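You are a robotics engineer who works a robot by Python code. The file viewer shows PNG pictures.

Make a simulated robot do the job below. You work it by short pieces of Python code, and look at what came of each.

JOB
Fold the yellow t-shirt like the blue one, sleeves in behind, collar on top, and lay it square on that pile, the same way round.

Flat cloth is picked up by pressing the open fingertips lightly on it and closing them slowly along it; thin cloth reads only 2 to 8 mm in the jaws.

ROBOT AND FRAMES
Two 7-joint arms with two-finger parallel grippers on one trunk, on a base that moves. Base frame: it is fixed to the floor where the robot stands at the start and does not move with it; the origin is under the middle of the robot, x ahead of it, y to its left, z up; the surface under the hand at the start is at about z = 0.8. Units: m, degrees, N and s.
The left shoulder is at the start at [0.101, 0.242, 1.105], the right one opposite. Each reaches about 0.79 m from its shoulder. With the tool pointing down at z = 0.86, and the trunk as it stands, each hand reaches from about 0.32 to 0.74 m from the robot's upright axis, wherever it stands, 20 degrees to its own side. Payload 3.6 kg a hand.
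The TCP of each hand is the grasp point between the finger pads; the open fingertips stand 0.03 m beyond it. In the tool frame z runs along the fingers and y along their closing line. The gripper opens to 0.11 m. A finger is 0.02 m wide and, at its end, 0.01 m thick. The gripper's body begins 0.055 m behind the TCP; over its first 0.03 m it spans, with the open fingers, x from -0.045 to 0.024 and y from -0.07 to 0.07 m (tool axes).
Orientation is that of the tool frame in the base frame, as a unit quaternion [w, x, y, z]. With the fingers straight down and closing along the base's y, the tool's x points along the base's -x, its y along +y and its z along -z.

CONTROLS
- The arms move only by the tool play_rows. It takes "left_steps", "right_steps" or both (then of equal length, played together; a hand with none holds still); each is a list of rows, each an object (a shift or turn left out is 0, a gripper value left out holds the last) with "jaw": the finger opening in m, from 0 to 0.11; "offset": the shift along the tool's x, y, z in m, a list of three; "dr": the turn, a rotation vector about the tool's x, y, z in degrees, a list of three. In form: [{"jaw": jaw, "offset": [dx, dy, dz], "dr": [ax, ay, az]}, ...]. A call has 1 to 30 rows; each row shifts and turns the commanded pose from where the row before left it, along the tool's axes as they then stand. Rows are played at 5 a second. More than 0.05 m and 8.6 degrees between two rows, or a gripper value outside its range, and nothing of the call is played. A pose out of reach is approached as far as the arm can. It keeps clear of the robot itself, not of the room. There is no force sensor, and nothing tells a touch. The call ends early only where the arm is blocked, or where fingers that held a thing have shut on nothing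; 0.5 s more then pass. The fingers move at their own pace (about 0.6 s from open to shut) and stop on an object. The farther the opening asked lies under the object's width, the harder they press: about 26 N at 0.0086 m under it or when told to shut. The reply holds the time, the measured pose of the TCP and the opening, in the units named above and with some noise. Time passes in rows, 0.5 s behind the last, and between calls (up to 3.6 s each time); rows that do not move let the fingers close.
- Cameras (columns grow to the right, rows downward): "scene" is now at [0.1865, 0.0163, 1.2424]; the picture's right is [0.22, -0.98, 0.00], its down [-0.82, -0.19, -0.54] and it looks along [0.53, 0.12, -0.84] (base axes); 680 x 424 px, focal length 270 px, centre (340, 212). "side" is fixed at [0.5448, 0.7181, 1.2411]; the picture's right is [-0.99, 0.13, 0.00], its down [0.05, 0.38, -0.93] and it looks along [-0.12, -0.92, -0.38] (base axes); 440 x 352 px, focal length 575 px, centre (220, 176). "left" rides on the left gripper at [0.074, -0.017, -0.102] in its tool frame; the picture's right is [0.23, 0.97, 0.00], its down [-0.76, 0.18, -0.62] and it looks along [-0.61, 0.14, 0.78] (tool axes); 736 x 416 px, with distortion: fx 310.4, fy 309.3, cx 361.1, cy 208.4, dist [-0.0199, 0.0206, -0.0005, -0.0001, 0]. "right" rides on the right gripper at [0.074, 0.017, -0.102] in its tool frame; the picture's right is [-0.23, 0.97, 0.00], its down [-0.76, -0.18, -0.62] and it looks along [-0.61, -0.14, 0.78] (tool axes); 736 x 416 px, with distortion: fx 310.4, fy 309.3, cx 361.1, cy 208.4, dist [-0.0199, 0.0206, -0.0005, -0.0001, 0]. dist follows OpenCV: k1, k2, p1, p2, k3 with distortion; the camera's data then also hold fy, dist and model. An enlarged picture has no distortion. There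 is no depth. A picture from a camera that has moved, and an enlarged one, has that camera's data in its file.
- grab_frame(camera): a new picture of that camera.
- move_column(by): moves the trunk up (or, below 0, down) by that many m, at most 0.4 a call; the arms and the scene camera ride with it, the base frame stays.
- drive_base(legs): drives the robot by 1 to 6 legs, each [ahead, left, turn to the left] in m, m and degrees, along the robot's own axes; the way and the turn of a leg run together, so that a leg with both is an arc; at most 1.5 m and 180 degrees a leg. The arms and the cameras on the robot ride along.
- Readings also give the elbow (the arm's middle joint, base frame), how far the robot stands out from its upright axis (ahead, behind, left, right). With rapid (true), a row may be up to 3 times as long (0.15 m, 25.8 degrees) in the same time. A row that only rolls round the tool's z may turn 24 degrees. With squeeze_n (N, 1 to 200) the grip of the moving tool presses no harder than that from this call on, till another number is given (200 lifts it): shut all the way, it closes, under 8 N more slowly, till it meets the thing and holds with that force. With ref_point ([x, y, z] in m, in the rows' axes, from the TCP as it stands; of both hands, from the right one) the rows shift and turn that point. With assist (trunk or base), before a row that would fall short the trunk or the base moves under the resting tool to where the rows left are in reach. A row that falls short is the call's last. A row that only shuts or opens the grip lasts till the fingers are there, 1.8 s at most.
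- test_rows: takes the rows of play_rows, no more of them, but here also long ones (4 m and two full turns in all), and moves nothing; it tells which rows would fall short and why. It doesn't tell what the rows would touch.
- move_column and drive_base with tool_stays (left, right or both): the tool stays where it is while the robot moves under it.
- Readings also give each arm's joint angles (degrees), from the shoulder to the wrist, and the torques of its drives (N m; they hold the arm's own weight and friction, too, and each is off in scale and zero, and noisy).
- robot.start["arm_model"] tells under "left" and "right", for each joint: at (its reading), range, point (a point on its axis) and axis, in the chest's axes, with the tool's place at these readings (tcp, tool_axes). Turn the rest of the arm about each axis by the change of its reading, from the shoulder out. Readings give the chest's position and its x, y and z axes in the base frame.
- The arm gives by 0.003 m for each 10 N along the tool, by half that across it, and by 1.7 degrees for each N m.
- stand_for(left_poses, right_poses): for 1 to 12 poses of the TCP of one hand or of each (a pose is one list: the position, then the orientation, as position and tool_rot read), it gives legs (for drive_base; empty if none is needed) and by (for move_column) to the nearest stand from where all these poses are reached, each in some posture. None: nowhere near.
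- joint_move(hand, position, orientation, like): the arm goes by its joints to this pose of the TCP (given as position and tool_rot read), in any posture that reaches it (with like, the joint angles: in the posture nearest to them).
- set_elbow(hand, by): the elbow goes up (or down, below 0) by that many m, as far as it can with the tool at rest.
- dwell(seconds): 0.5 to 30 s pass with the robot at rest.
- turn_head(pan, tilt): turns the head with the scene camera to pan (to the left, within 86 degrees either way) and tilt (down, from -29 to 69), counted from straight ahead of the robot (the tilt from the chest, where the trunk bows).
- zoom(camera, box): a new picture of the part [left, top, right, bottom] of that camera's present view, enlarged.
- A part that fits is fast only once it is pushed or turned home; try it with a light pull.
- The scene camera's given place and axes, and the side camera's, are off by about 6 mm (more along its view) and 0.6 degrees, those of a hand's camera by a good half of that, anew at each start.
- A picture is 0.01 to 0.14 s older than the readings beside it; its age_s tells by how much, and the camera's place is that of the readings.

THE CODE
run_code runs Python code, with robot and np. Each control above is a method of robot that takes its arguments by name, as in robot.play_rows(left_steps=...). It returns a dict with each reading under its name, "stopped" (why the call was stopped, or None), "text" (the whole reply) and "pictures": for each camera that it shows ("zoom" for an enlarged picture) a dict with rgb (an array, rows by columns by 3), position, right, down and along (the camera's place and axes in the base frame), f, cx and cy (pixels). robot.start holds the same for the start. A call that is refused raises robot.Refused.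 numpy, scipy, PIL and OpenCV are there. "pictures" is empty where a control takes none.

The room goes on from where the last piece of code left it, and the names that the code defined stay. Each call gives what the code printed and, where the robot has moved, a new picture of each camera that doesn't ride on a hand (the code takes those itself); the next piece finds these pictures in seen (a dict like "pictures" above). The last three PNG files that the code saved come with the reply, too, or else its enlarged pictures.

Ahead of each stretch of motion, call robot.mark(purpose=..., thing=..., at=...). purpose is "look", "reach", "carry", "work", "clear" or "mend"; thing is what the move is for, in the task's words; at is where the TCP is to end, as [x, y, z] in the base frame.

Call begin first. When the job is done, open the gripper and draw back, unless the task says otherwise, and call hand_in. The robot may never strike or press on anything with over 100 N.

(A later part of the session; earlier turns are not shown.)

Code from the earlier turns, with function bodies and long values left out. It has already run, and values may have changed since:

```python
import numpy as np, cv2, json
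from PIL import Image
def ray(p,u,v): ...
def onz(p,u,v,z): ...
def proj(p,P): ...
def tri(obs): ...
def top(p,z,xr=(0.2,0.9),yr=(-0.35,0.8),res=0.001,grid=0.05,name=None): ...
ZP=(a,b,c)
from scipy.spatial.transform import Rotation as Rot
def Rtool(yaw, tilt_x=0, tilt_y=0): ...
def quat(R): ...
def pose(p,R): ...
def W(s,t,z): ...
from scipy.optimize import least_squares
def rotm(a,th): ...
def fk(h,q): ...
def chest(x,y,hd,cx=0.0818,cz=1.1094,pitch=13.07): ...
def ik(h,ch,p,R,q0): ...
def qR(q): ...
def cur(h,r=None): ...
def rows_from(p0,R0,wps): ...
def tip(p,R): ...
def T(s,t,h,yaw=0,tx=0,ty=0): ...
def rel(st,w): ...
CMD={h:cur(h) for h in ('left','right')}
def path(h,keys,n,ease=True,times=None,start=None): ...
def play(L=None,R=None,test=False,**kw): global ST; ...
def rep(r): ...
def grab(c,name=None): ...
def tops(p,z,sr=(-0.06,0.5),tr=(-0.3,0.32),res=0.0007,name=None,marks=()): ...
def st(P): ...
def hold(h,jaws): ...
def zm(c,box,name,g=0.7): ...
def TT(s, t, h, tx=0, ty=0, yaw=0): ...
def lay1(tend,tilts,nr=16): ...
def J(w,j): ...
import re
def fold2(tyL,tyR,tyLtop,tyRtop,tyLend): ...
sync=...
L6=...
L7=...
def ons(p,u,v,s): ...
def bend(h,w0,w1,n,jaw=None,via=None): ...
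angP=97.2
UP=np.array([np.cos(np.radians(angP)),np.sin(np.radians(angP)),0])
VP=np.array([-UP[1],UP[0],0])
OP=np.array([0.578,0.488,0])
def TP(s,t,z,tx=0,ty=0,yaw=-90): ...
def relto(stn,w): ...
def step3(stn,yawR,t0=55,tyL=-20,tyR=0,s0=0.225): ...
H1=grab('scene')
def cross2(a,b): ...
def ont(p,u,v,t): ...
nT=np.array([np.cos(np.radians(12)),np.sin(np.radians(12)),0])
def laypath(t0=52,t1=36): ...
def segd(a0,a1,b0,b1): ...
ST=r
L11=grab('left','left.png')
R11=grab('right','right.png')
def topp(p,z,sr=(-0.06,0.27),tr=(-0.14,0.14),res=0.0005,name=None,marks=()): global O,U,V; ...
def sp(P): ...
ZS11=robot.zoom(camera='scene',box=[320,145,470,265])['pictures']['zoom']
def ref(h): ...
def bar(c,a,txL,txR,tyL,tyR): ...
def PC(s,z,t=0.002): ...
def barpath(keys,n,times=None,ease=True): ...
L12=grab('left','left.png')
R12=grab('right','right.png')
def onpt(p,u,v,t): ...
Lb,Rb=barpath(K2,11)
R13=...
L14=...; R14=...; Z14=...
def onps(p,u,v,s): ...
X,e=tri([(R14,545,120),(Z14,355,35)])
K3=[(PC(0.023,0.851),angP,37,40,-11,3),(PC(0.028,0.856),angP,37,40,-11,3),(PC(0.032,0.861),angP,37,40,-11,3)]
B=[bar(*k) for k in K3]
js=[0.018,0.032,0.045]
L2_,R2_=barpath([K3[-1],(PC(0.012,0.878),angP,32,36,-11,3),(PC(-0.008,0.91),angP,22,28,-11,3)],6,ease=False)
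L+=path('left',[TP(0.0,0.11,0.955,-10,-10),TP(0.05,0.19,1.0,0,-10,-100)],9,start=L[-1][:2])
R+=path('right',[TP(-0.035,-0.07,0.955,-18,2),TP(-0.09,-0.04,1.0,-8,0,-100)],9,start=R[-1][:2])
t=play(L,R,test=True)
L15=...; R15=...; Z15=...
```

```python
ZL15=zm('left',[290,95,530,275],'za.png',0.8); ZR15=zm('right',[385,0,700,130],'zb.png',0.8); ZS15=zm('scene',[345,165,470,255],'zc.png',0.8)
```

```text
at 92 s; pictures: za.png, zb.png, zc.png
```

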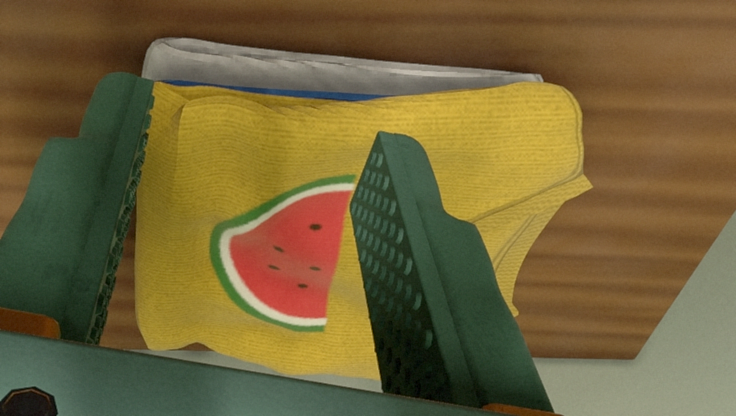

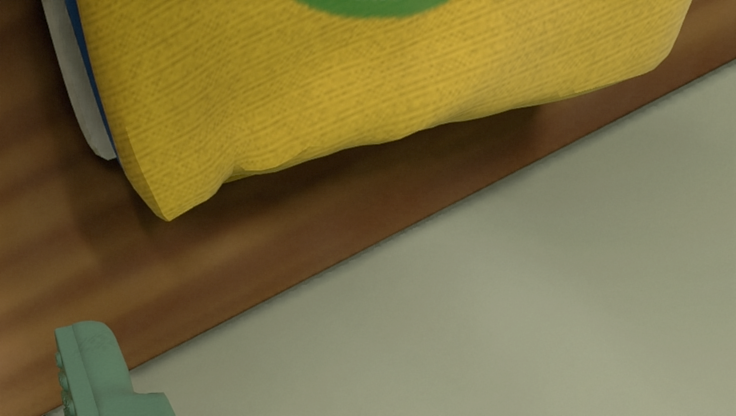

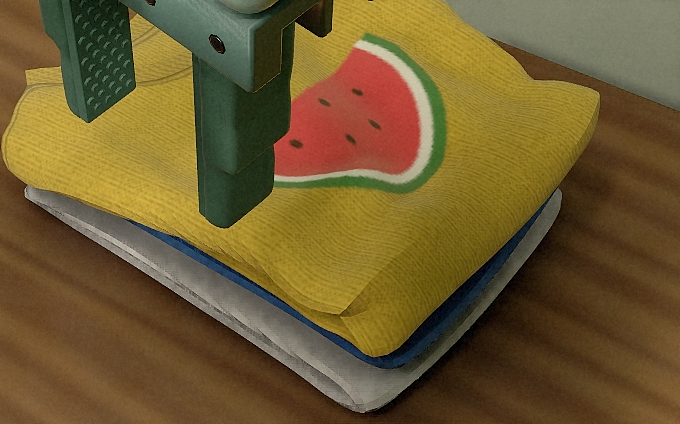

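```python
S15=seen['scene']; S11=ZS11
# calibrate the scene camera on points located by the hand cameras from this stand
P3=[tri([(R11,527,181),(ZP[2],760/1.5,488/1.5)])[0],tri([(R11,493,125),(ZP[2],955/1.5,280/1.5)])[0],onz(R11,653,163,0.801),onz(L15,527,249,0.801),tri([(R11,524,211),(L6,682,220)])[0]]
obs=[(ZS11,247,75),(ZS11,155,146),(S15,352.5,139.5),(S15,352.5,139.5),(ZS11,303,59)]
def adj(p,x):
    Rr=Rot.from_rotvec(x[:3]).as_matrix(); q=dict(p); q['position']=np.array(p['position'])+x[3:]
    for k_ in ('right','down','along'): q[k_]=Rr@np.array(p[k_])
    return q
def f(x): return np.r_[np.concatenate([(proj(adj(p,x),X)-[u,v])/p['f']/0.003 for X,(p,u,v) in zip(P3,obs)]),x[:3]/0.01,x[3:]/0.006]
xs=least_squares(f,np.zeros(6)).x; print(xs.round(4),f(xs).round(1))
ZSc=adj(ZS15,xs); Z15c=adj(Z15,xs)
pts=dict(far_fold=[(ZR15,168,220),(ZL15,148,348),(ZSc,598,93)],seed1=[(ZL15,315,227),(ZSc,296,144)],seed2=[(ZL15,278,249),(ZSc,350,139)],seed3=[(ZL15,273,267),(ZSc,375,124)],seed4=[(ZL15,315,268),(ZSc,324,102)],seed5=[(ZL15,302,286),(ZSc,357,92)],melonfar=[(ZL15,324,331),(ZSc,365,34)],collar_near=[(ZL15,592,188),(ZSc,26,70)],near_fold=[(ZL15,155,83),(ZSc,375,356)],crease=[(ZL15,184,104),(ZSc,340,313)],white=[(ZL15,160,40),(ZSc,362,411)],notch=[(ZR15,222,183),(ZL15,197,343),(ZSc,533,78)])
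for nm,o in pts.items():
    X,e=tri(o); print(nm,sp(X),e)
Image.fromarray(np.hstack([topp(p,0.855,sr=(-0.05,0.26),tr=(-0.15,0.14),res=0.0006) for p in (ZL15,Z15c,ZR15)])).save('t1.png')
```

```text
[ 0.0093 -0.0011  0.0109 -0.0035  0.0012  0.0023] [-0.3  0.5  0.2  0.1 -2.1 -0.8  1.2 -0.   0.7  0.   0.9 -0.1  1.1 -0.6
  0.2  0.4]
far_fold [-0.0048 -0.0851  0.8686] [0.0052, 0.0049, 0.0014]
seed1 [0.0813 0.0351 0.8695] [0.0006, 0.0006]
seed2 [0.0641 0.0195 0.8717] [0.0004, 0.0004]
seed3 [ 0.0628 -0.0015  0.866 ] [0.0001, 0.0001]
seed4 [0.0841 0.0098 0.8747] [0.0002, 0.0002]
seed5 [ 0.0797 -0.0137  0.8675] [0.0003, 0.0003]
melonfar [ 0.0954 -0.0447  0.8741] [0.0004, 0.0004]
collar_near [0.2087 0.0679 0.8631] [0.0017, 0.0017]
near_fold [0.0016 0.0945 0.8439] [0.0003, 0.0003]
crease [0.0176 0.1014 0.8662] [0.0006, 0.0006]
white [-7.000e-04  9.480e-02  8.077e-01] [0.0, 0.0]
notch [ 0.0234 -0.0862  0.8599] [0.002, 0.003, 0.0024]
at 92 s; pictures: t1.png
```

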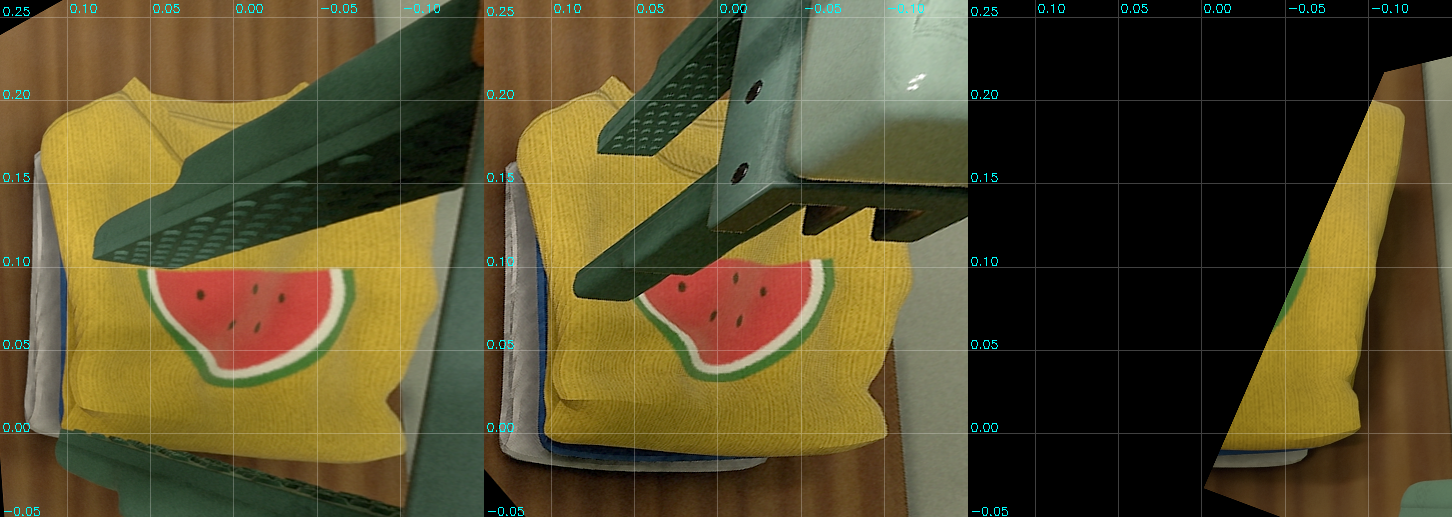

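```python
R_=Rtool(-30,0,-5)
L=path('left',[(np.array([0.385,0.76,1.02]),R_)],10); R=path('right',[(np.array([0.52,0.36,1.04]),Rtool(25,0,0))],10)
for i in range(10): L[i][2]=R[i][2]=min(0.11,0.045+0.012*(i+1))
t=play(L,R,test=True)
if 'every row' in t:
    robot.mark(purpose='clear',thing='hands away from the pile',at=list(L[-1][0]))
    r=play(L,R); L16=grab('left','left.png'); R16=grab('right','right.png'); Z16=zm('scene',[325,135,475,260],'za.png',0.8)
```

```text
left_steps max step 0.033 3.7
right_steps max step 0.016 3.9
every row is in reach
t 94.6 stopped None
left [0.3851 0.7601 1.0208] err mm [0.1 0.1 0.8] deg [ 0.  0. -0.] jaw 0.1099 
   q [102.6, 21.9, -66.0, 63.4, 132.3, -135.8, 17.5] tq [18.61, 0.71, 4.23, 2.04, -0.06, 0.24, -0.14]
right [0.5199 0.3606 1.0418] err mm [-0.1  0.6  1.8] deg [-0.2  0.1  0.1] jaw 0.1099 
   q [115.4, 49.1, -80.7, 113.4, -122.2, 130.6, -142.2] tq [11.44, -0.91, 6.04, -0.05, -0.06, -0.06, 0.04]
chest [0.1007, 0.2584, 1.1085] [0.0365, 0.2015, 43.4]
at 95 s; pictures: scene, side, left.png, right.png, za.png
```

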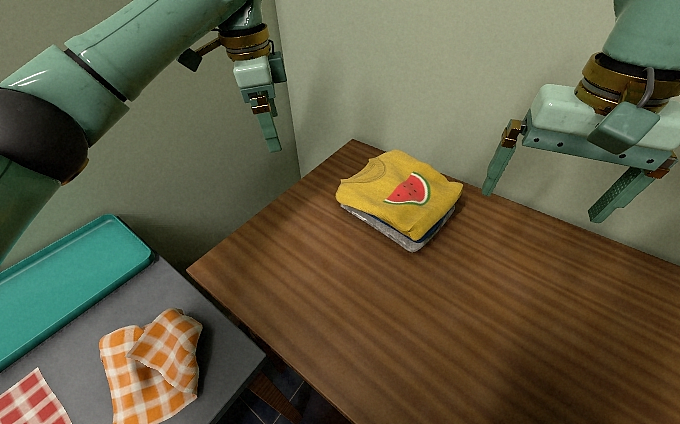

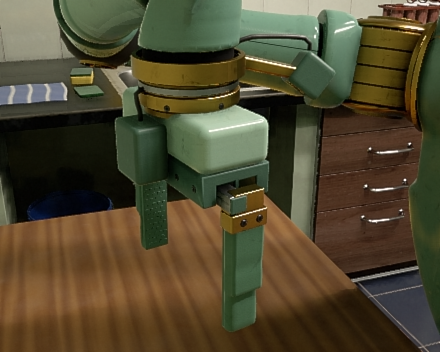

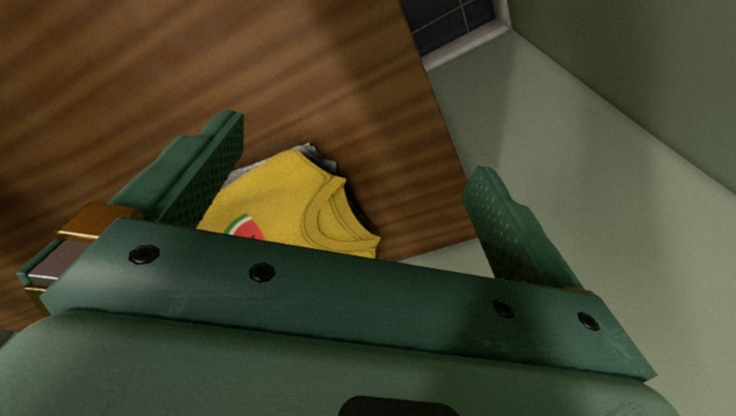

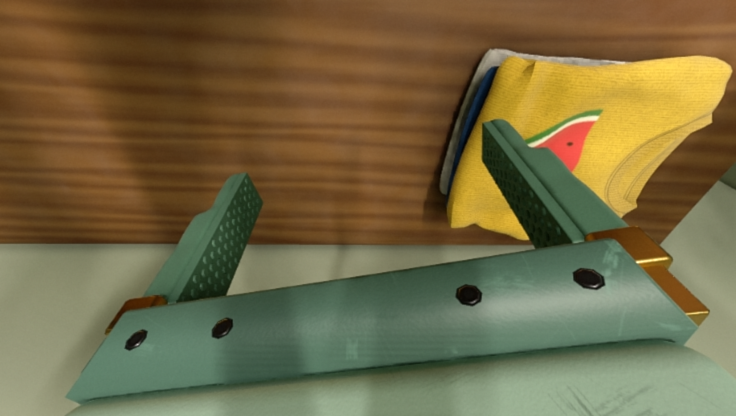

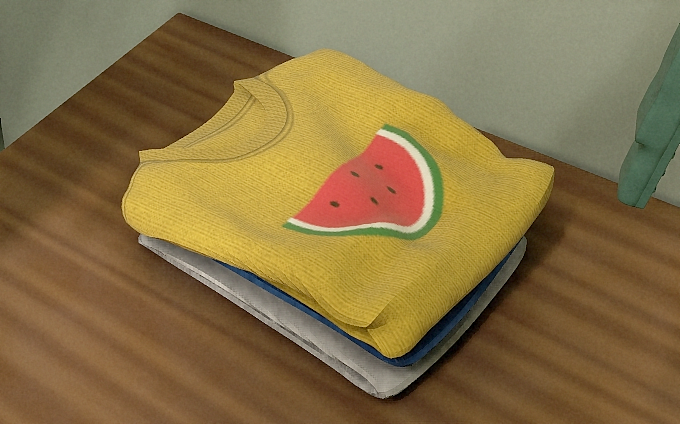

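```python
ZL16=zm('left',[190,130,410,270],'za.png',0.7); ZR16=zm('right',[430,35,736,250],'zb.png',0.8); Z16c=adj(Z16,xs)
Image.fromarray(np.hstack([topp(p,0.86,sr=(-0.05,0.26),tr=(-0.15,0.14),res=0.0006) for p in (ZL16,Z16c,ZR16)])).save('t1.png')
pts=dict(tip_near=[(L16,346,179),(R16,711,122),(Z16c,140,152)],tip_far=[(L16,381,237),(R16,637,207),(Z16c,236,81)],sh_near=[(L16,299,151),(R16,729,66),(Z16c,123,208)],melon_near=[(L16,247,214),(R16,602,110),(Z16c,283,224)],crease=[(R16,535,62),(Z16c,368,326)],far_fold=[(R16,452,228),(Z16c,553,168),(ZR15,168,220)],near_fold=[(R16,512,57),(Z16c,392,357)],far_sh=[(ZR15,662,62),(Z16c,330,50)])
for nm,o in pts.items():
    X,e=tri(o); print(nm,sp(X),e)
```

```text
tip_near [0.2232 0.0525 0.8471] [0.0024, 0.0022, 0.0038]
tip_far [ 0.2222 -0.0543  0.8466] [0.001, 0.0025, 0.0034]
sh_near [0.1951 0.1024 0.8476] [0.0006, 0.003, 0.0034]
melon_near [0.1008 0.0612 0.8623] [0.0015, 0.0015, 0.0024]
crease [0.0202 0.0973 0.8632] [0.0024, 0.0024]
far_fold [-8.000e-04 -8.950e-02  8.662e-01] [0.0026, 0.0038, 0.0013]
near_fold [0.0032 0.098  0.8524] [0.0037, 0.0037]
far_sh [ 0.1818 -0.1145  0.8612] [0.0041, 0.0041]
at 95 s; pictures: za.png, zb.png, t1.png
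```

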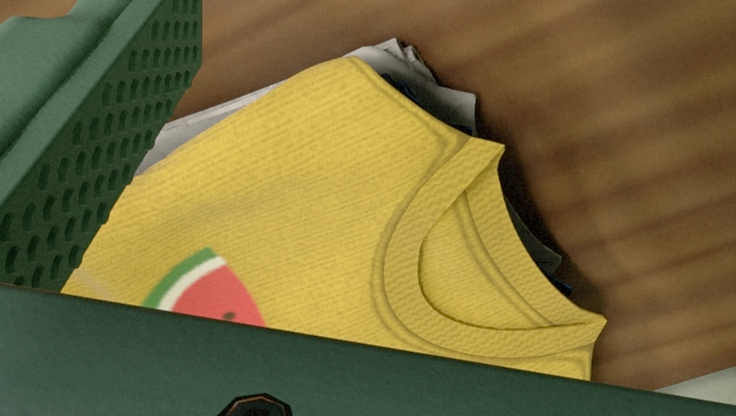

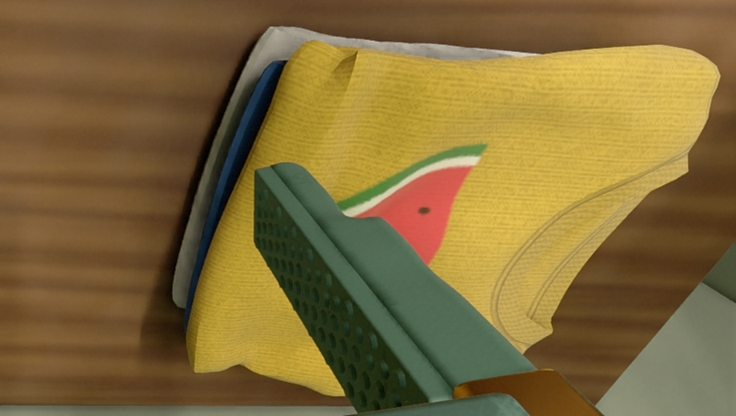

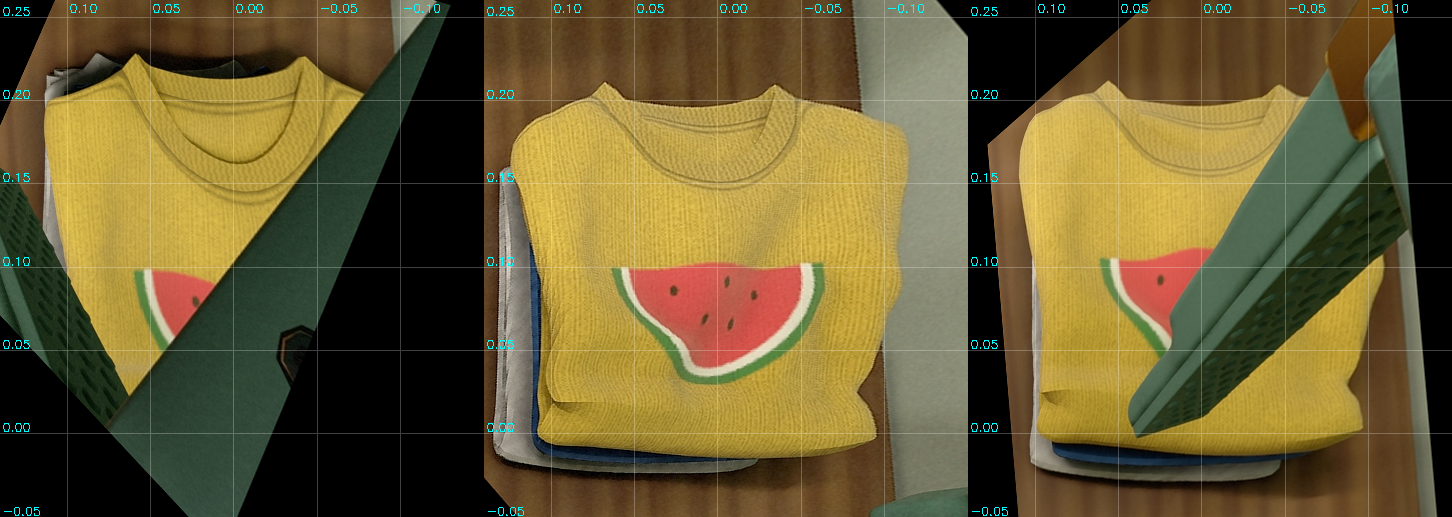

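```python
here=tuple(ST['robot x, y, heading'])
def FT(s,t,z,ty,tx=0):
    R=Rtool(angP-90,tx,ty); return (OP+s*UP+t*VP+np.array([0,0,z])-0.03*R[:,2],R)
A=[FT(0.165,0.15,0.92,-28),FT(0.165,0.127,0.826,-28),FT(0.165,0.085,0.836,-28),FT(0.165,0.14,0.86,-28)]
B=[FT(0.11,-0.10,0.94,-8,-8),FT(0.145,-0.137,0.89,-9),FT(0.145,-0.137,0.832,-9),FT(0.145,-0.084,0.84,3)]
for hd in (60,64,68,72):
    stn=(here[0],here[1],hd)
    r=robot.test_rows(left_steps=rows_from(*CMD['left'],[relto(stn,w) for w in A]),right_steps=rows_from(*CMD['right'],[relto(stn,w) for w in B]))
    print(hd,re.sub(r'degrees;[^)]*\)',')',r['text']))
print(B[2][1][:,2]@VP,A[1][1][:,2]@VP)
# wall check from several bearings on the room's corner
print(cross2(ray(adj(S15,xs),292,110),ray(L11,640,200)) if False else '')
for a_,b_ in [((L15,660,231),(R12,372,57)),((L15,660,231),(L7,700,260)),((L15,660,231),(H1,379,50)),((L12,470,218),(L16,620,120))]:
    c_=cross2(ray(*a_),ray(*b_)); print(c_.round(3),(c_@nT[:2]).round(3))
print('table far edge',(onz(R16,20,244,0.801)@nT).round(3),(onz(R16,400,244,0.801)@nT).round(3),(onz(R15,600,72,0.801)@nT).round(3), 'pile far side',(OP+0.16*UP-0.137*VP)@nT)
```

```text
60 every row is in reach
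64 every row is in reach
68 every row is in reach
72 left hand would fall short: row 3 (row 3: joint 2 at its end (1 is at the shoulder); short by 0.018 m and 0.0 )
-0.15643446504023087 -0.4694715627858907

[0.631 1.09 ] 0.844
[0.66 1.14] 0.883
[0.703 1.213] 0.94
[0.631 1.085] 0.843
table far edge 0.853 0.851 0.851 pile far side 0.8167381949935587
at 95 s; pictures: scene, side
```

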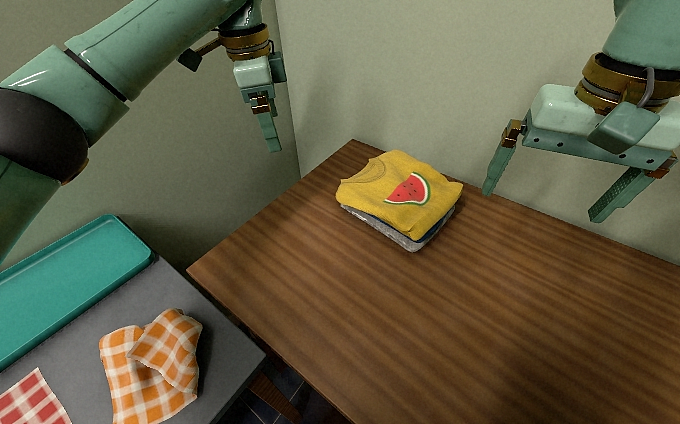

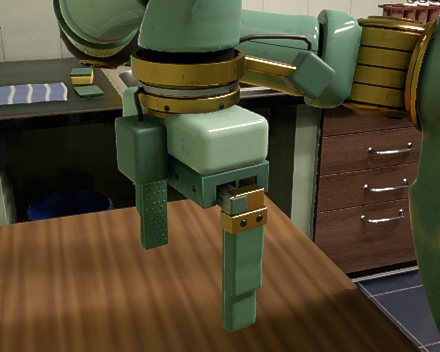

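```python
def crop(p,box,k=3): 
    a=p['rgb'][box[1]:box[3],box[0]:box[2]]; a=cv2.resize(a,None,fx=k,fy=k,interpolation=cv2.INTER_CUBIC); return (255*(a/255.)**0.7).astype(np.uint8)
def edge_pts(p,a,b,w=10,n=8):
    g=cv2.GaussianBlur(p['rgb'].astype(np.float32).mean(2),(0,0),1.5); a=np.array(a,float); b=np.array(b,float); d=(b-a)/np.linalg.norm(b-a); nn=np.array([-d[1],d[0]]); out=[]
    for f_ in np.linspace(0.1,0.9,n):
        c=a+f_*(b-a); k_=np.arange(-w,w+.01,0.25); P=c+k_[:,None]*nn
        v=cv2.remap(g,P[:,0].astype(np.float32)[None],P[:,1].astype(np.float32)[None],cv2.INTER_LINEAR)[0]
        i=np.argmax(np.abs(v[4:]-v[:-4]))+2; out.append(P[i])
    return out
lines=[]
for nm,p,a_,b_ in [('L7',L7,(612,170),(730,288)),('L15',L15,(597,153),(730,318)),('L16',L16,(515,33),(730,188)),('L11',L11,(530,68),(730,352)),('R12',R12,(380,57),(730,25)),('R13',R13,(385,44),(730,8)),('L12',L12,(405,155),(535,275))]:
    rs=[ray(p,*e) for e in edge_pts(p,a_,b_)]; az=[np.degrees(np.arctan2(d[1],d[0])) for o,d in rs]; print(nm,rs[0][0].round(3),np.round(np.median(az),2),np.round(np.std(az),2)); lines.append((rs[0][0][:2],np.radians(np.median(az))))
A_=np.array([[-np.sin(a),np.cos(a)] for o,a in lines]); b_=np.array([A_[i]@lines[i][0] for i in range(len(lines))]); c_=np.linalg.lstsq(A_,b_,rcond=None)[0]; print(c_,c_@nT[:2],(A_@c_-b_).round(3))
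```

```text
L7 [0.64  0.075 0.963] 89.34 0.04
L15 [0.289 0.501 1.119] 59.52 0.01
L16 [0.305 0.786 1.116] 43.51 0.13
L11 [0.113 0.681 1.151] 38.81 0.2
R12 [0.563 0.607 1.106] 81.48 0.13
R13 [0.576 0.527 1.055] 83.78 0.14
L12 [0.4   0.575 1.068] 65.28 0.04
[0.64396118 1.1078345 ] 0.8602208324012554 [ 0.008  0.002  0.    -0.    -0.005 -0.005  0.001]
at 95 s; pictures: none, as the robot has not moved
```

```python
hl=FT(0.17,0.165,0.93,-28); hr=FT(0.03,-0.075,0.96,-14,-10)
L=path('left',[hl],10); R=path('right',[hr],10)
for i in range(10): L[i][2]=max(0.03,0.11-0.012*(i+1)); R[i][2]=max(0.05,0.11-0.012*(i+1))
t=play(L,R,test=True)
A=[hl,FT(0.165,0.127,0.826,-28),FT(0.165,0.085,0.836,-28),FT(0.165,0.14,0.86,-28)]
B=[hr,FT(0.145,-0.125,0.90,-18),FT(0.145,-0.134,0.832,-18),FT(0.145,-0.084,0.84,0)]
stn=(here[0],here[1],60)
r=robot.test_rows(left_steps=rows_from(*CMD['left'],[relto(stn,w) for w in A]),right_steps=rows_from(*CMD['right'],[relto(stn,w) for w in B])); print(r['text'])
if 'every row' in t and 'every row' in r['text']:
    robot.mark(purpose='reach',thing='yellow t-shirt, flared shoulder edges',at=list(A[1][0]))
    play(L,R)
    r=robot.drive_base(legs=[[0,0,16.6]],tool_stays='both'); ST=r; rep(r); sync(r)
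    L=path('left',[FT(0.165,0.14,0.885,-28)],8); R=path('right',[FT(0.11,-0.105,0.935,-17,-3),FT(0.145,-0.124,0.895,-18)],8)
    t=play(L,R,test=True)
    if 'every row' in t and r['stopped'] is None:
        r=play(L,R); print(r['left_elbow'],r['right_elbow']); L17=grab('left','left.png'); R17=grab('right','right.png')
```

```text
left_steps max step 0.019 5.9
right_steps max step 0.028 3.2
every row is in reach
every row is in reach
t 97.2 stopped None
left [0.3792 0.634  0.9576] err mm [ 0.2 -0.2  1.1] deg [ 0.2 -0.1  0.1] jaw 0.0296 
   q [85.4, 32.7, -64.9, 111.7, 97.4, -105.0, 68.6] tq [15.38, 0.08, 5.54, 1.63, -0.17, 0.16, -0.19]
right [0.6424 0.5208 0.9898] err mm [ 0.2 -0.3  1.1] deg [ 0.   0.1 -0.1] jaw 0.0503 
   q [104.9, 29.6, -80.7, 76.7, -137.6, 107.6, -133.1] tq [15.63, 0.91, 6.35, 1.95, -0.37, -0.33, 0.07]
chest [0.1001, 0.2577, 1.1103] [0.0365, 0.2015, 43.4]
t 100.4 stopped None
left [0.3792 0.6342 0.958 ] err mm [ 0.2 -0.   1.5] deg [-0.1  0.  -0.1] jaw 0.0296 
   q [87.6, 7.3, -67.0, 91.3, 94.6, -102.3, 55.2] tq [16.4, -0.72, 5.24, 3.32, -0.18, 0.35, -0.15]
right [0.6424 0.5209 0.9896] err mm [ 0.2 -0.2  0.9] deg [-0.2  0.3 -0.1] jaw 0.0503 
   q [104.3, 59.7, -79.6, 97.3, -137.7, 111.4, -128.2] tq [12.57, 0.66, 7.01, 1.47, -0.34, -0.22, 0.03]
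chest [0.0821, 0.2725, 1.1092] [0.0412, 0.1988, 60.2]
left_steps max step 0.009 0.0
right_steps max step 0.024 2.1
every row is in reach
t 102.3 stopped None
left [0.4046 0.6325 0.9129] err mm [0.1 0.1 1.4] deg [-0.2  0.  -0.2] jaw 0.0296 
   q [83.2, 3.2, -68.8, 84.6, 86.8, -96.5, 49.8] tq [16.19, -1.29, 5.07, 4.35, -0.14, 0.34, -0.13]
right [0.6734 0.6467 0.9245] err mm [-0.3  0.5  1. ] deg [-0.1  0.2  0.1] jaw 0.0503 
   q [102.2, 28.6, -87.6, 51.6, -142.1, 104.9, -137.0] tq [17.15, 1.01, 5.01, 1.69, -0.5, -0.33, 0.05]
chest [0.0822, 0.2728, 1.1091] [0.0412, 0.1987, 60.2]
[0.038, 0.663, 1.009] [0.5519, 0.356, 1.1021]
at 102 s; pictures: scene, side, left.png, right.png
```

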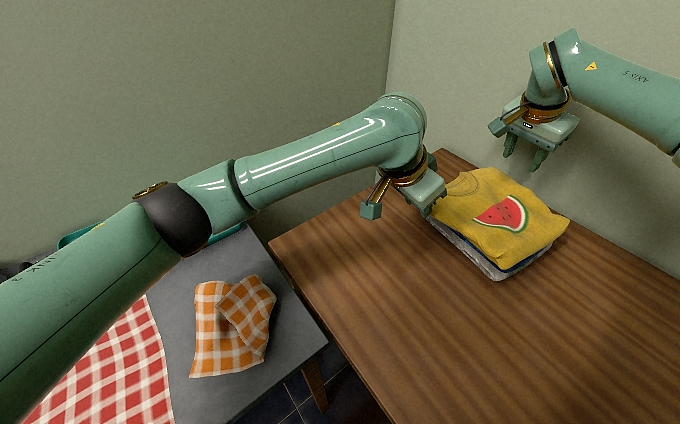

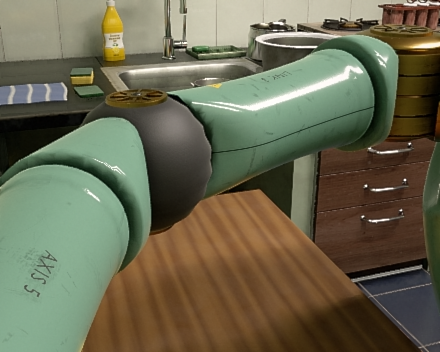

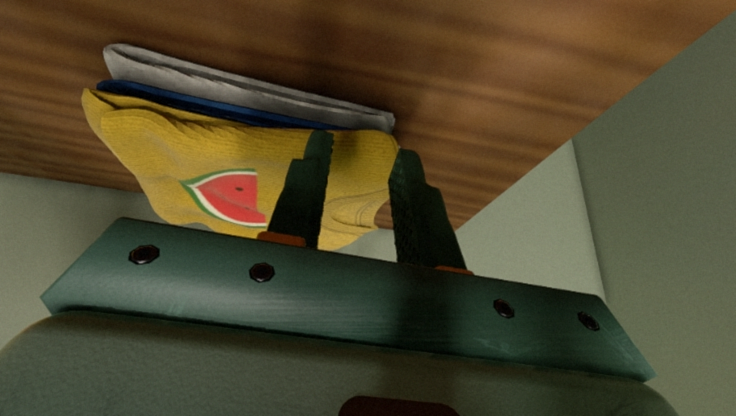

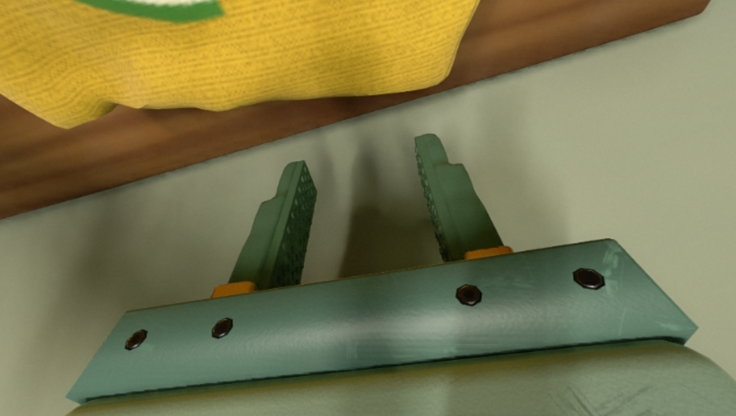

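```python
X,e=tri([(R17,444,84),(ZR15,655,68)]); print('far shoulder',sp(X),e)
X,e=tri([(R17,68,128),(ZR15,168,220)]); print('far fold',sp(X),e)
X,e=tri([(L17,392,134),(L16,299,151),(R16,729,66)]); print('near shoulder',sp(X),e)
X,e=tri([(L17,100,85),(R16,497,67)]); print('blue near fold corner',sp(X),e)
zm('left',[70,30,450,250],'za.png',0.6)
Image.fromarray(np.hstack([topp(R17,0.86,sr=(-0.03,0.24),tr=(-0.2,0.0),res=0.0005),topp(L17,0.84,sr=(-0.03,0.24),tr=(0.0,0.2),res=0.0005)])).save('t1.png')
```

```text
far shoulder [ 0.192  -0.1221  0.8539] [0.0001, 0.0001]
far fold [ 1.000e-04 -8.830e-02  8.672e-01] [0.0009, 0.0009]
near shoulder [0.1925 0.1025 0.8448] [0.0084, 0.0024, 0.0068]
blue near fold corner [0.0017 0.0862 0.8379] [0.0021, 0.0021]
at 102 s; pictures: za.png, t1.png
```

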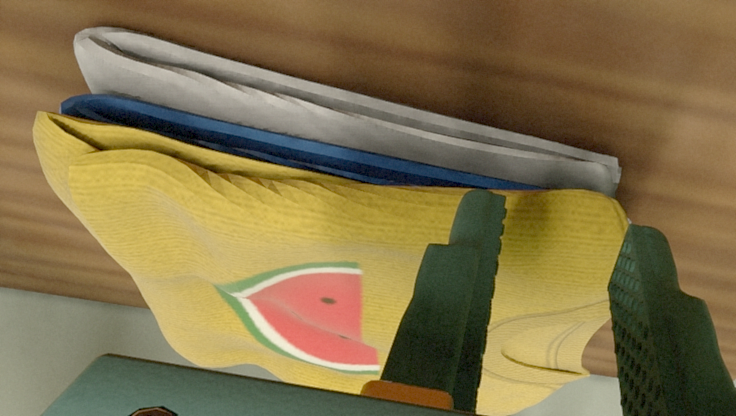

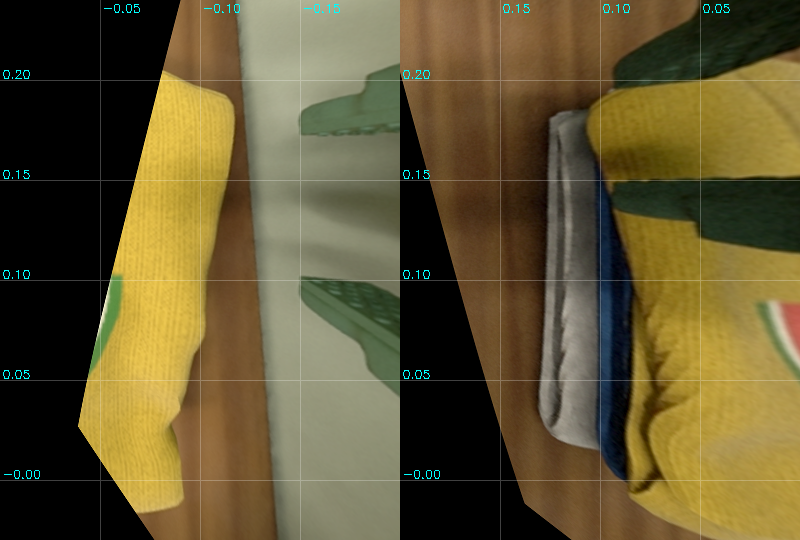

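```python
L=path('left',[FT(0.161,0.134,0.85,-28),FT(0.16,0.126,0.830,-28)],6); R=path('right',[FT(0.149,-0.139,0.868,-18),FT(0.15,-0.142,0.835,-18)],6)
L+=path('left',[FT(0.16,0.105,0.833,-28),FT(0.16,0.086,0.838,-28)],9,start=L[-1][:2],times=[0.55,1]); R+=path('right',[FT(0.15,-0.110,0.839,-8),FT(0.15,-0.084,0.842,1)],9,start=R[-1][:2],times=[0.55,1])
t=play(L,R,test=True)
if 'every row' in t:
    robot.mark(purpose='work',thing='yellow t-shirt, tuck the shoulder edges in square with the pile',at=list(L[-1][0]))
    r=play(L,R); L18=grab('left','left.png'); R18=grab('right','right.png'); Z18=zm('scene',[410,140,590,290],'za.png',0.8)
```

```text
left_steps max step 0.013 0.0
right_steps max step 0.014 2.9
every row is in reach
t 105.9 stopped None
left [0.4592 0.6345 0.8659] err mm [0.5 0.3 1.4] deg [-0.1 -0.1 -0.1] jaw 0.0296 
   q [80.7, -7.3, -69.5, 64.9, 78.7, -86.2, 38.0] tq [16.29, -2.36, 4.36, 5.52, -0.11, 0.5, -0.19]
right [0.6434 0.6476 0.8745] err mm [0.3 0.2 2.5] deg [ 0.4  0.1 -0.1] jaw 0.0407 
   q [97.3, 22.2, -83.4, 34.1, -129.6, 106.8, -149.4] tq [16.28, 1.23, 3.16, 2.14, -0.12, 0.04, 0.05]
chest [0.082, 0.2727, 1.1092] [0.0412, 0.1988, 60.2]
at 107 s; pictures: scene, side, left.png, right.png, za.png
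```

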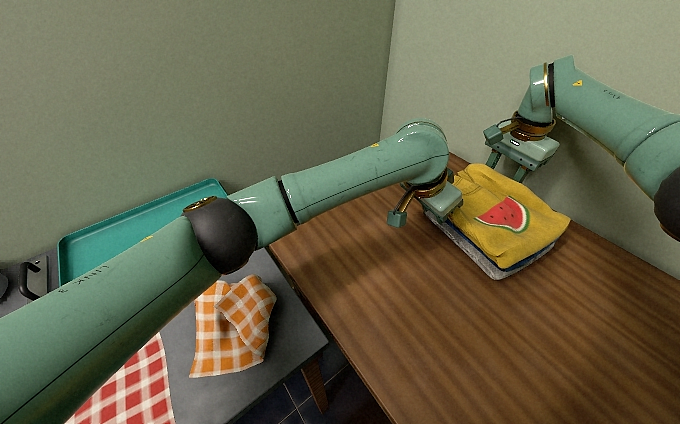

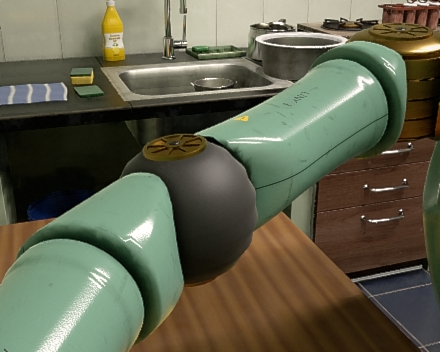

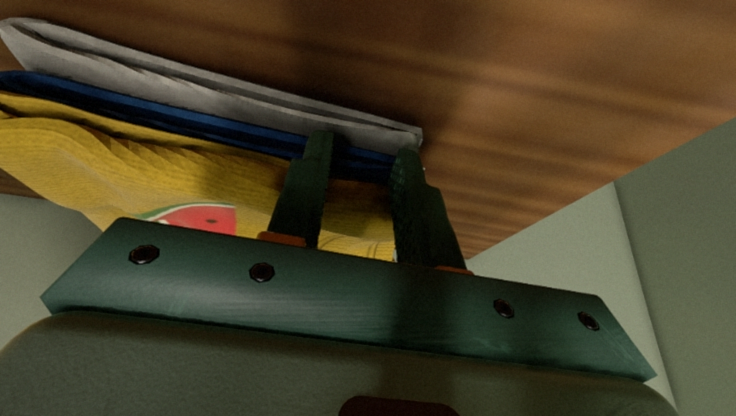

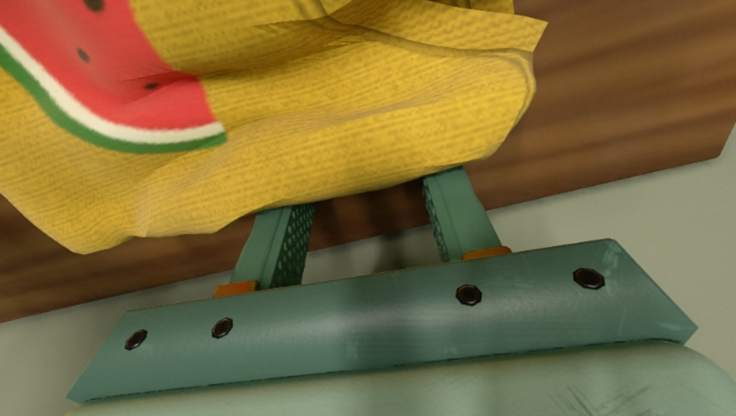

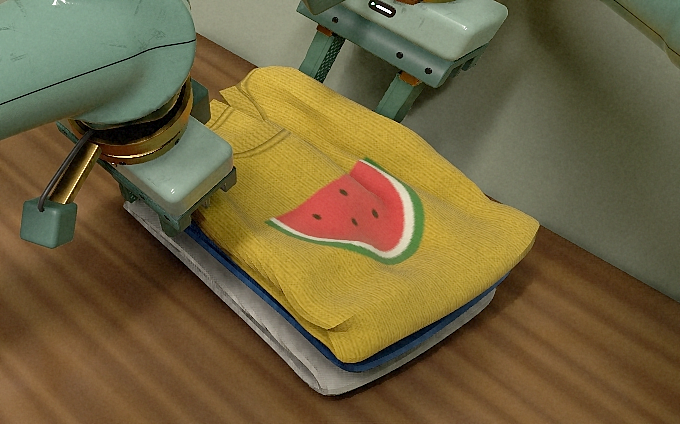

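```python
L=path('left',[FT(0.16,0.105,0.839,-28),FT(0.16,0.135,0.86,-28),FT(0.16,0.165,0.93,-24)],12); R=path('right',[FT(0.15,-0.10,0.848,-4),FT(0.15,-0.128,0.858,-14),FT(0.14,-0.125,0.93,-18)],12)
t=play(L,R,test=True)
if 'every row' in t:
    robot.mark(purpose='clear',thing='hands away from the folded shirt',at=list(L[-1][0]))
    r=play(L,R); L19=grab('left','left.png'); R19=grab('right','right.png'); Z19=zm('scene',[410,140,590,290],'za.png',0.8)
```

```text
left_steps max step 0.015 0.8
right_steps max step 0.013 4.3
every row is in reach
t 109.5 stopped None
left [0.3816 0.6243 0.9588] err mm [-0.5 -0.2  1.4] deg [ 0.1 -0.2 -0. ] jaw 0.0296 
   q [89.8, 4.8, -68.5, 88.8, 98.7, -106.1, 57.9] tq [16.58, -0.63, 5.23, 2.85, -0.15, 0.31, -0.18]
right [0.6751 0.6408 0.9606] err mm [-0.2 -0.6  2.1] deg [0.2 0.1 0.1] jaw 0.0496 
   q [107.3, 29.9, -91.0, 53.2, -139.3, 107.4, -138.3] tq [17.33, -0.12, 4.93, 0.88, -0.39, -0.2, -0.02]
chest [0.082, 0.2726, 1.1092] [0.0412, 0.1987, 60.2]
at 110 s; pictures: scene, side, left.png, right.png, za.png
```

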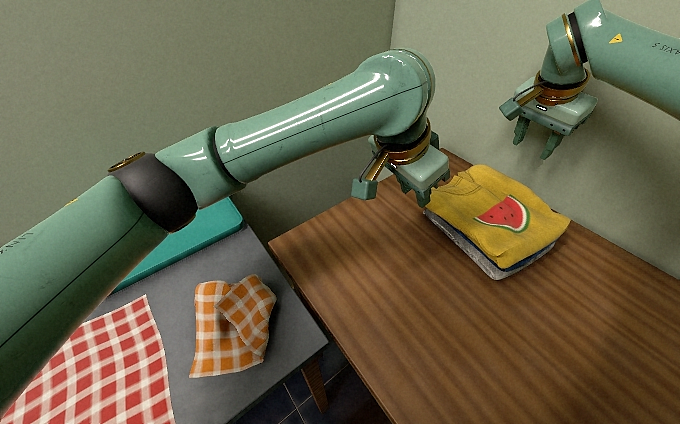

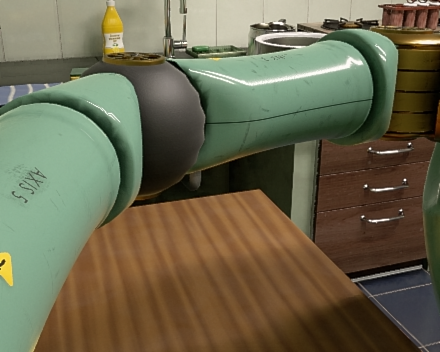

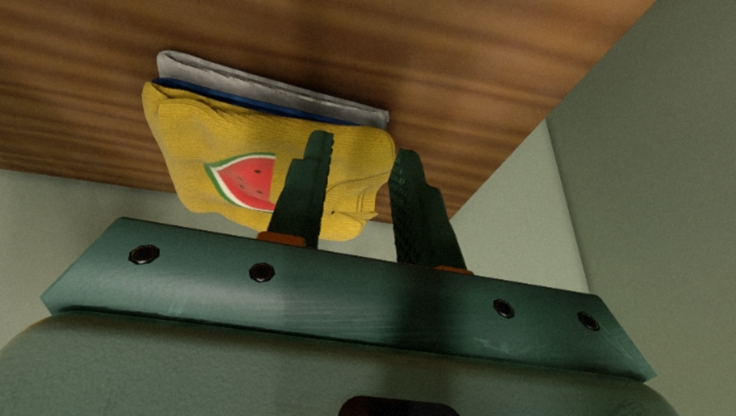

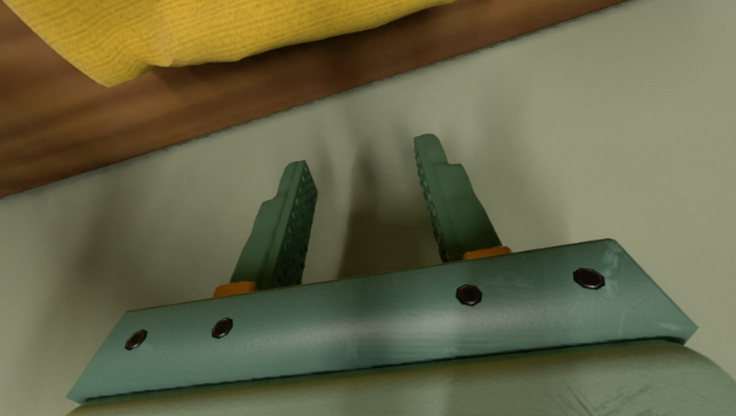

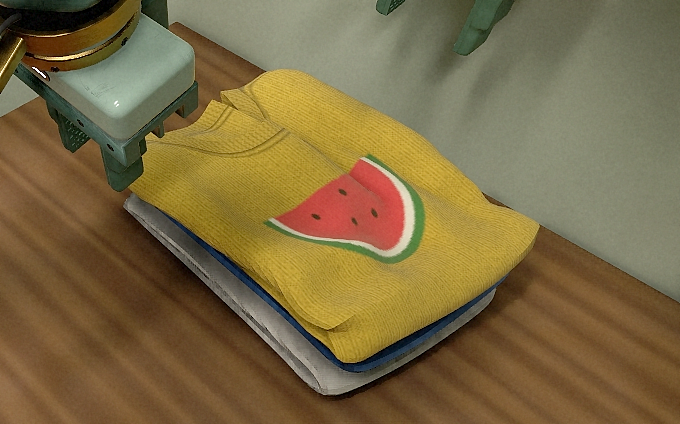

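```python
Z19c=adj(Z19,np.r_[Rot.from_euler('z',16.8,degrees=True).apply(xs[:3]),Rot.from_euler('z',16.8,degrees=True).apply(xs[3:])])
ZL19=zm('left',[130,40,420,255],'za.png',0.7); ZC=zm('scene',[430,155,545,235],'zb.png',0.9)
Image.fromarray(np.hstack([topp(p,0.865,sr=(-0.05,0.26),tr=(-0.15,0.14),res=0.0006) for p in (ZL19,Z19c,R19)])).save('t1.png')
X,e=tri([(R19,108,86),(Z19c,540,226)]); print('far fold',sp(X),e)
X,e=tri([(R18,547,21),(adj(Z18,np.r_[Rot.from_euler('z',16.8,degrees=True).apply(xs[:3]),Rot.from_euler('z',16.8,degrees=True).apply(xs[3:])]),219,92)]); print('far tip (pushed)',sp(X),e)
X,e=tri([(R18,227,141),(Z19c,369,155)]); print('melon corner',sp(X),e)
```

```text
far fold [-0.0044 -0.0932  0.863 ] [0.0013, 0.0013]
far tip (pushed) [ 0.2226 -0.0415  0.8494] [0.0031, 0.0031]
melon corner [ 0.0997 -0.0534  0.8658] [0.0021, 0.0021]
at 110 s; pictures: za.png, zb.png, t1.png
```

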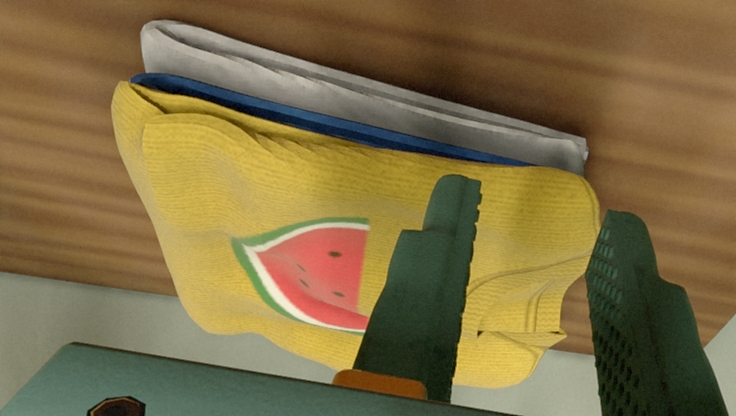

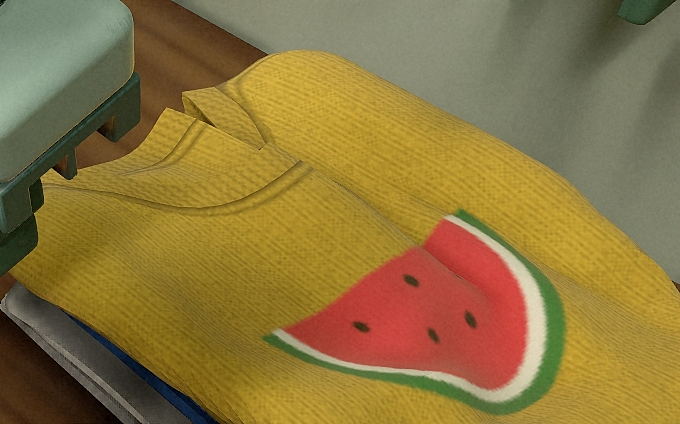

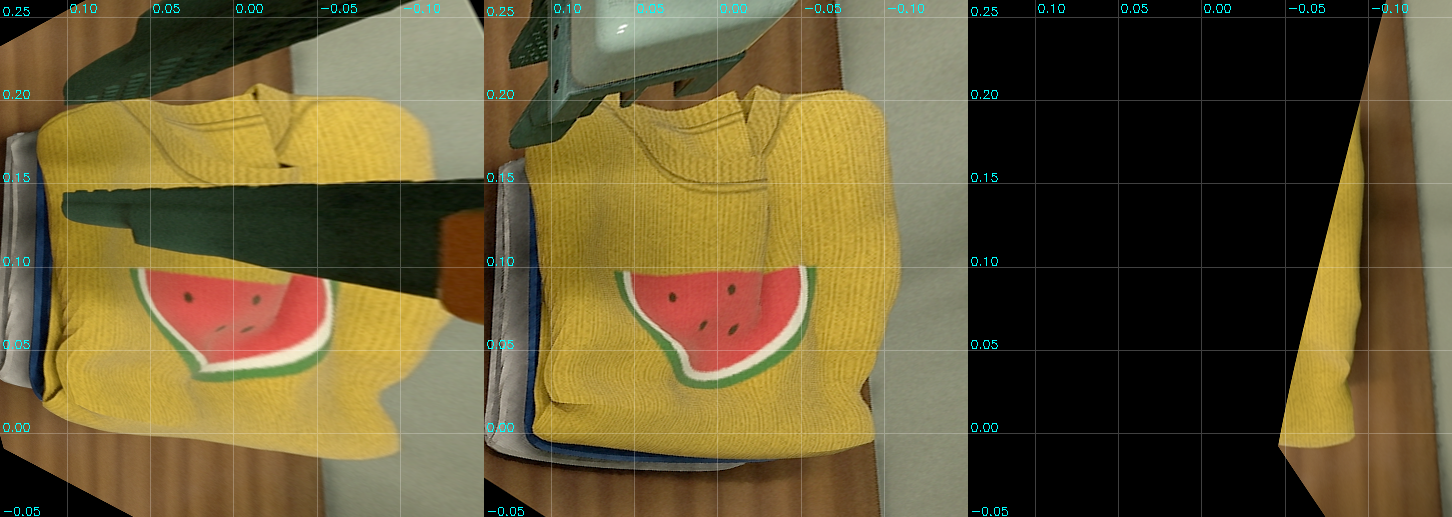

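```python
L=path('left',[(np.array([0.34,0.655,1.03]),Rtool(-8,0,-24))],9); R=path('right',[FT(0.08,-0.085,0.99,-14),(np.array([0.56,0.44,1.05]),Rtool(30,0,-12))],9)
for i in range(9): L[i][2]=min(0.11,0.03+0.014*(i+1)); R[i][2]=min(0.11,0.05+0.012*(i+1))
t=play(L,R,test=True)
if 'every row' in t:
    robot.mark(purpose='clear',thing='hands clear of the pile',at=list(R[-1][0]))
    r=play(L,R); L20=grab('left','left.png'); R20=grab('right','right.png'); Z20=zm('scene',[410,140,590,290],'za.png',0.8)
```

```text
left_steps max step 0.014 2.3
right_steps max step 0.037 5.5
every row is in reach
t 111.9 stopped None
left [0.3396 0.6553 1.0314] err mm [-0.4  0.3  1.4] deg [ 0.1 -0.1 -0.2] jaw 0.1095 
   q [96.3, 11.7, -61.9, 88.9, 116.7, -112.9, 41.8] tq [16.71, -0.32, 5.06, 1.96, -0.09, 0.39, -0.12]
right [0.5595 0.4396 1.0518] err mm [-0.5 -0.4  1.8] deg [ 0.  -0.1 -0.1] jaw 0.1095 
   q [124.6, 66.6, -89.2, 117.6, -130.7, 128.1, -145.3] tq [9.47, -2.57, 5.68, -0.21, -0.27, -0.13, 0.02]
chest [0.0819, 0.273, 1.1085] [0.0412, 0.1988, 60.2]
at 112 s; pictures: scene, side, left.png, right.png, za.png
```

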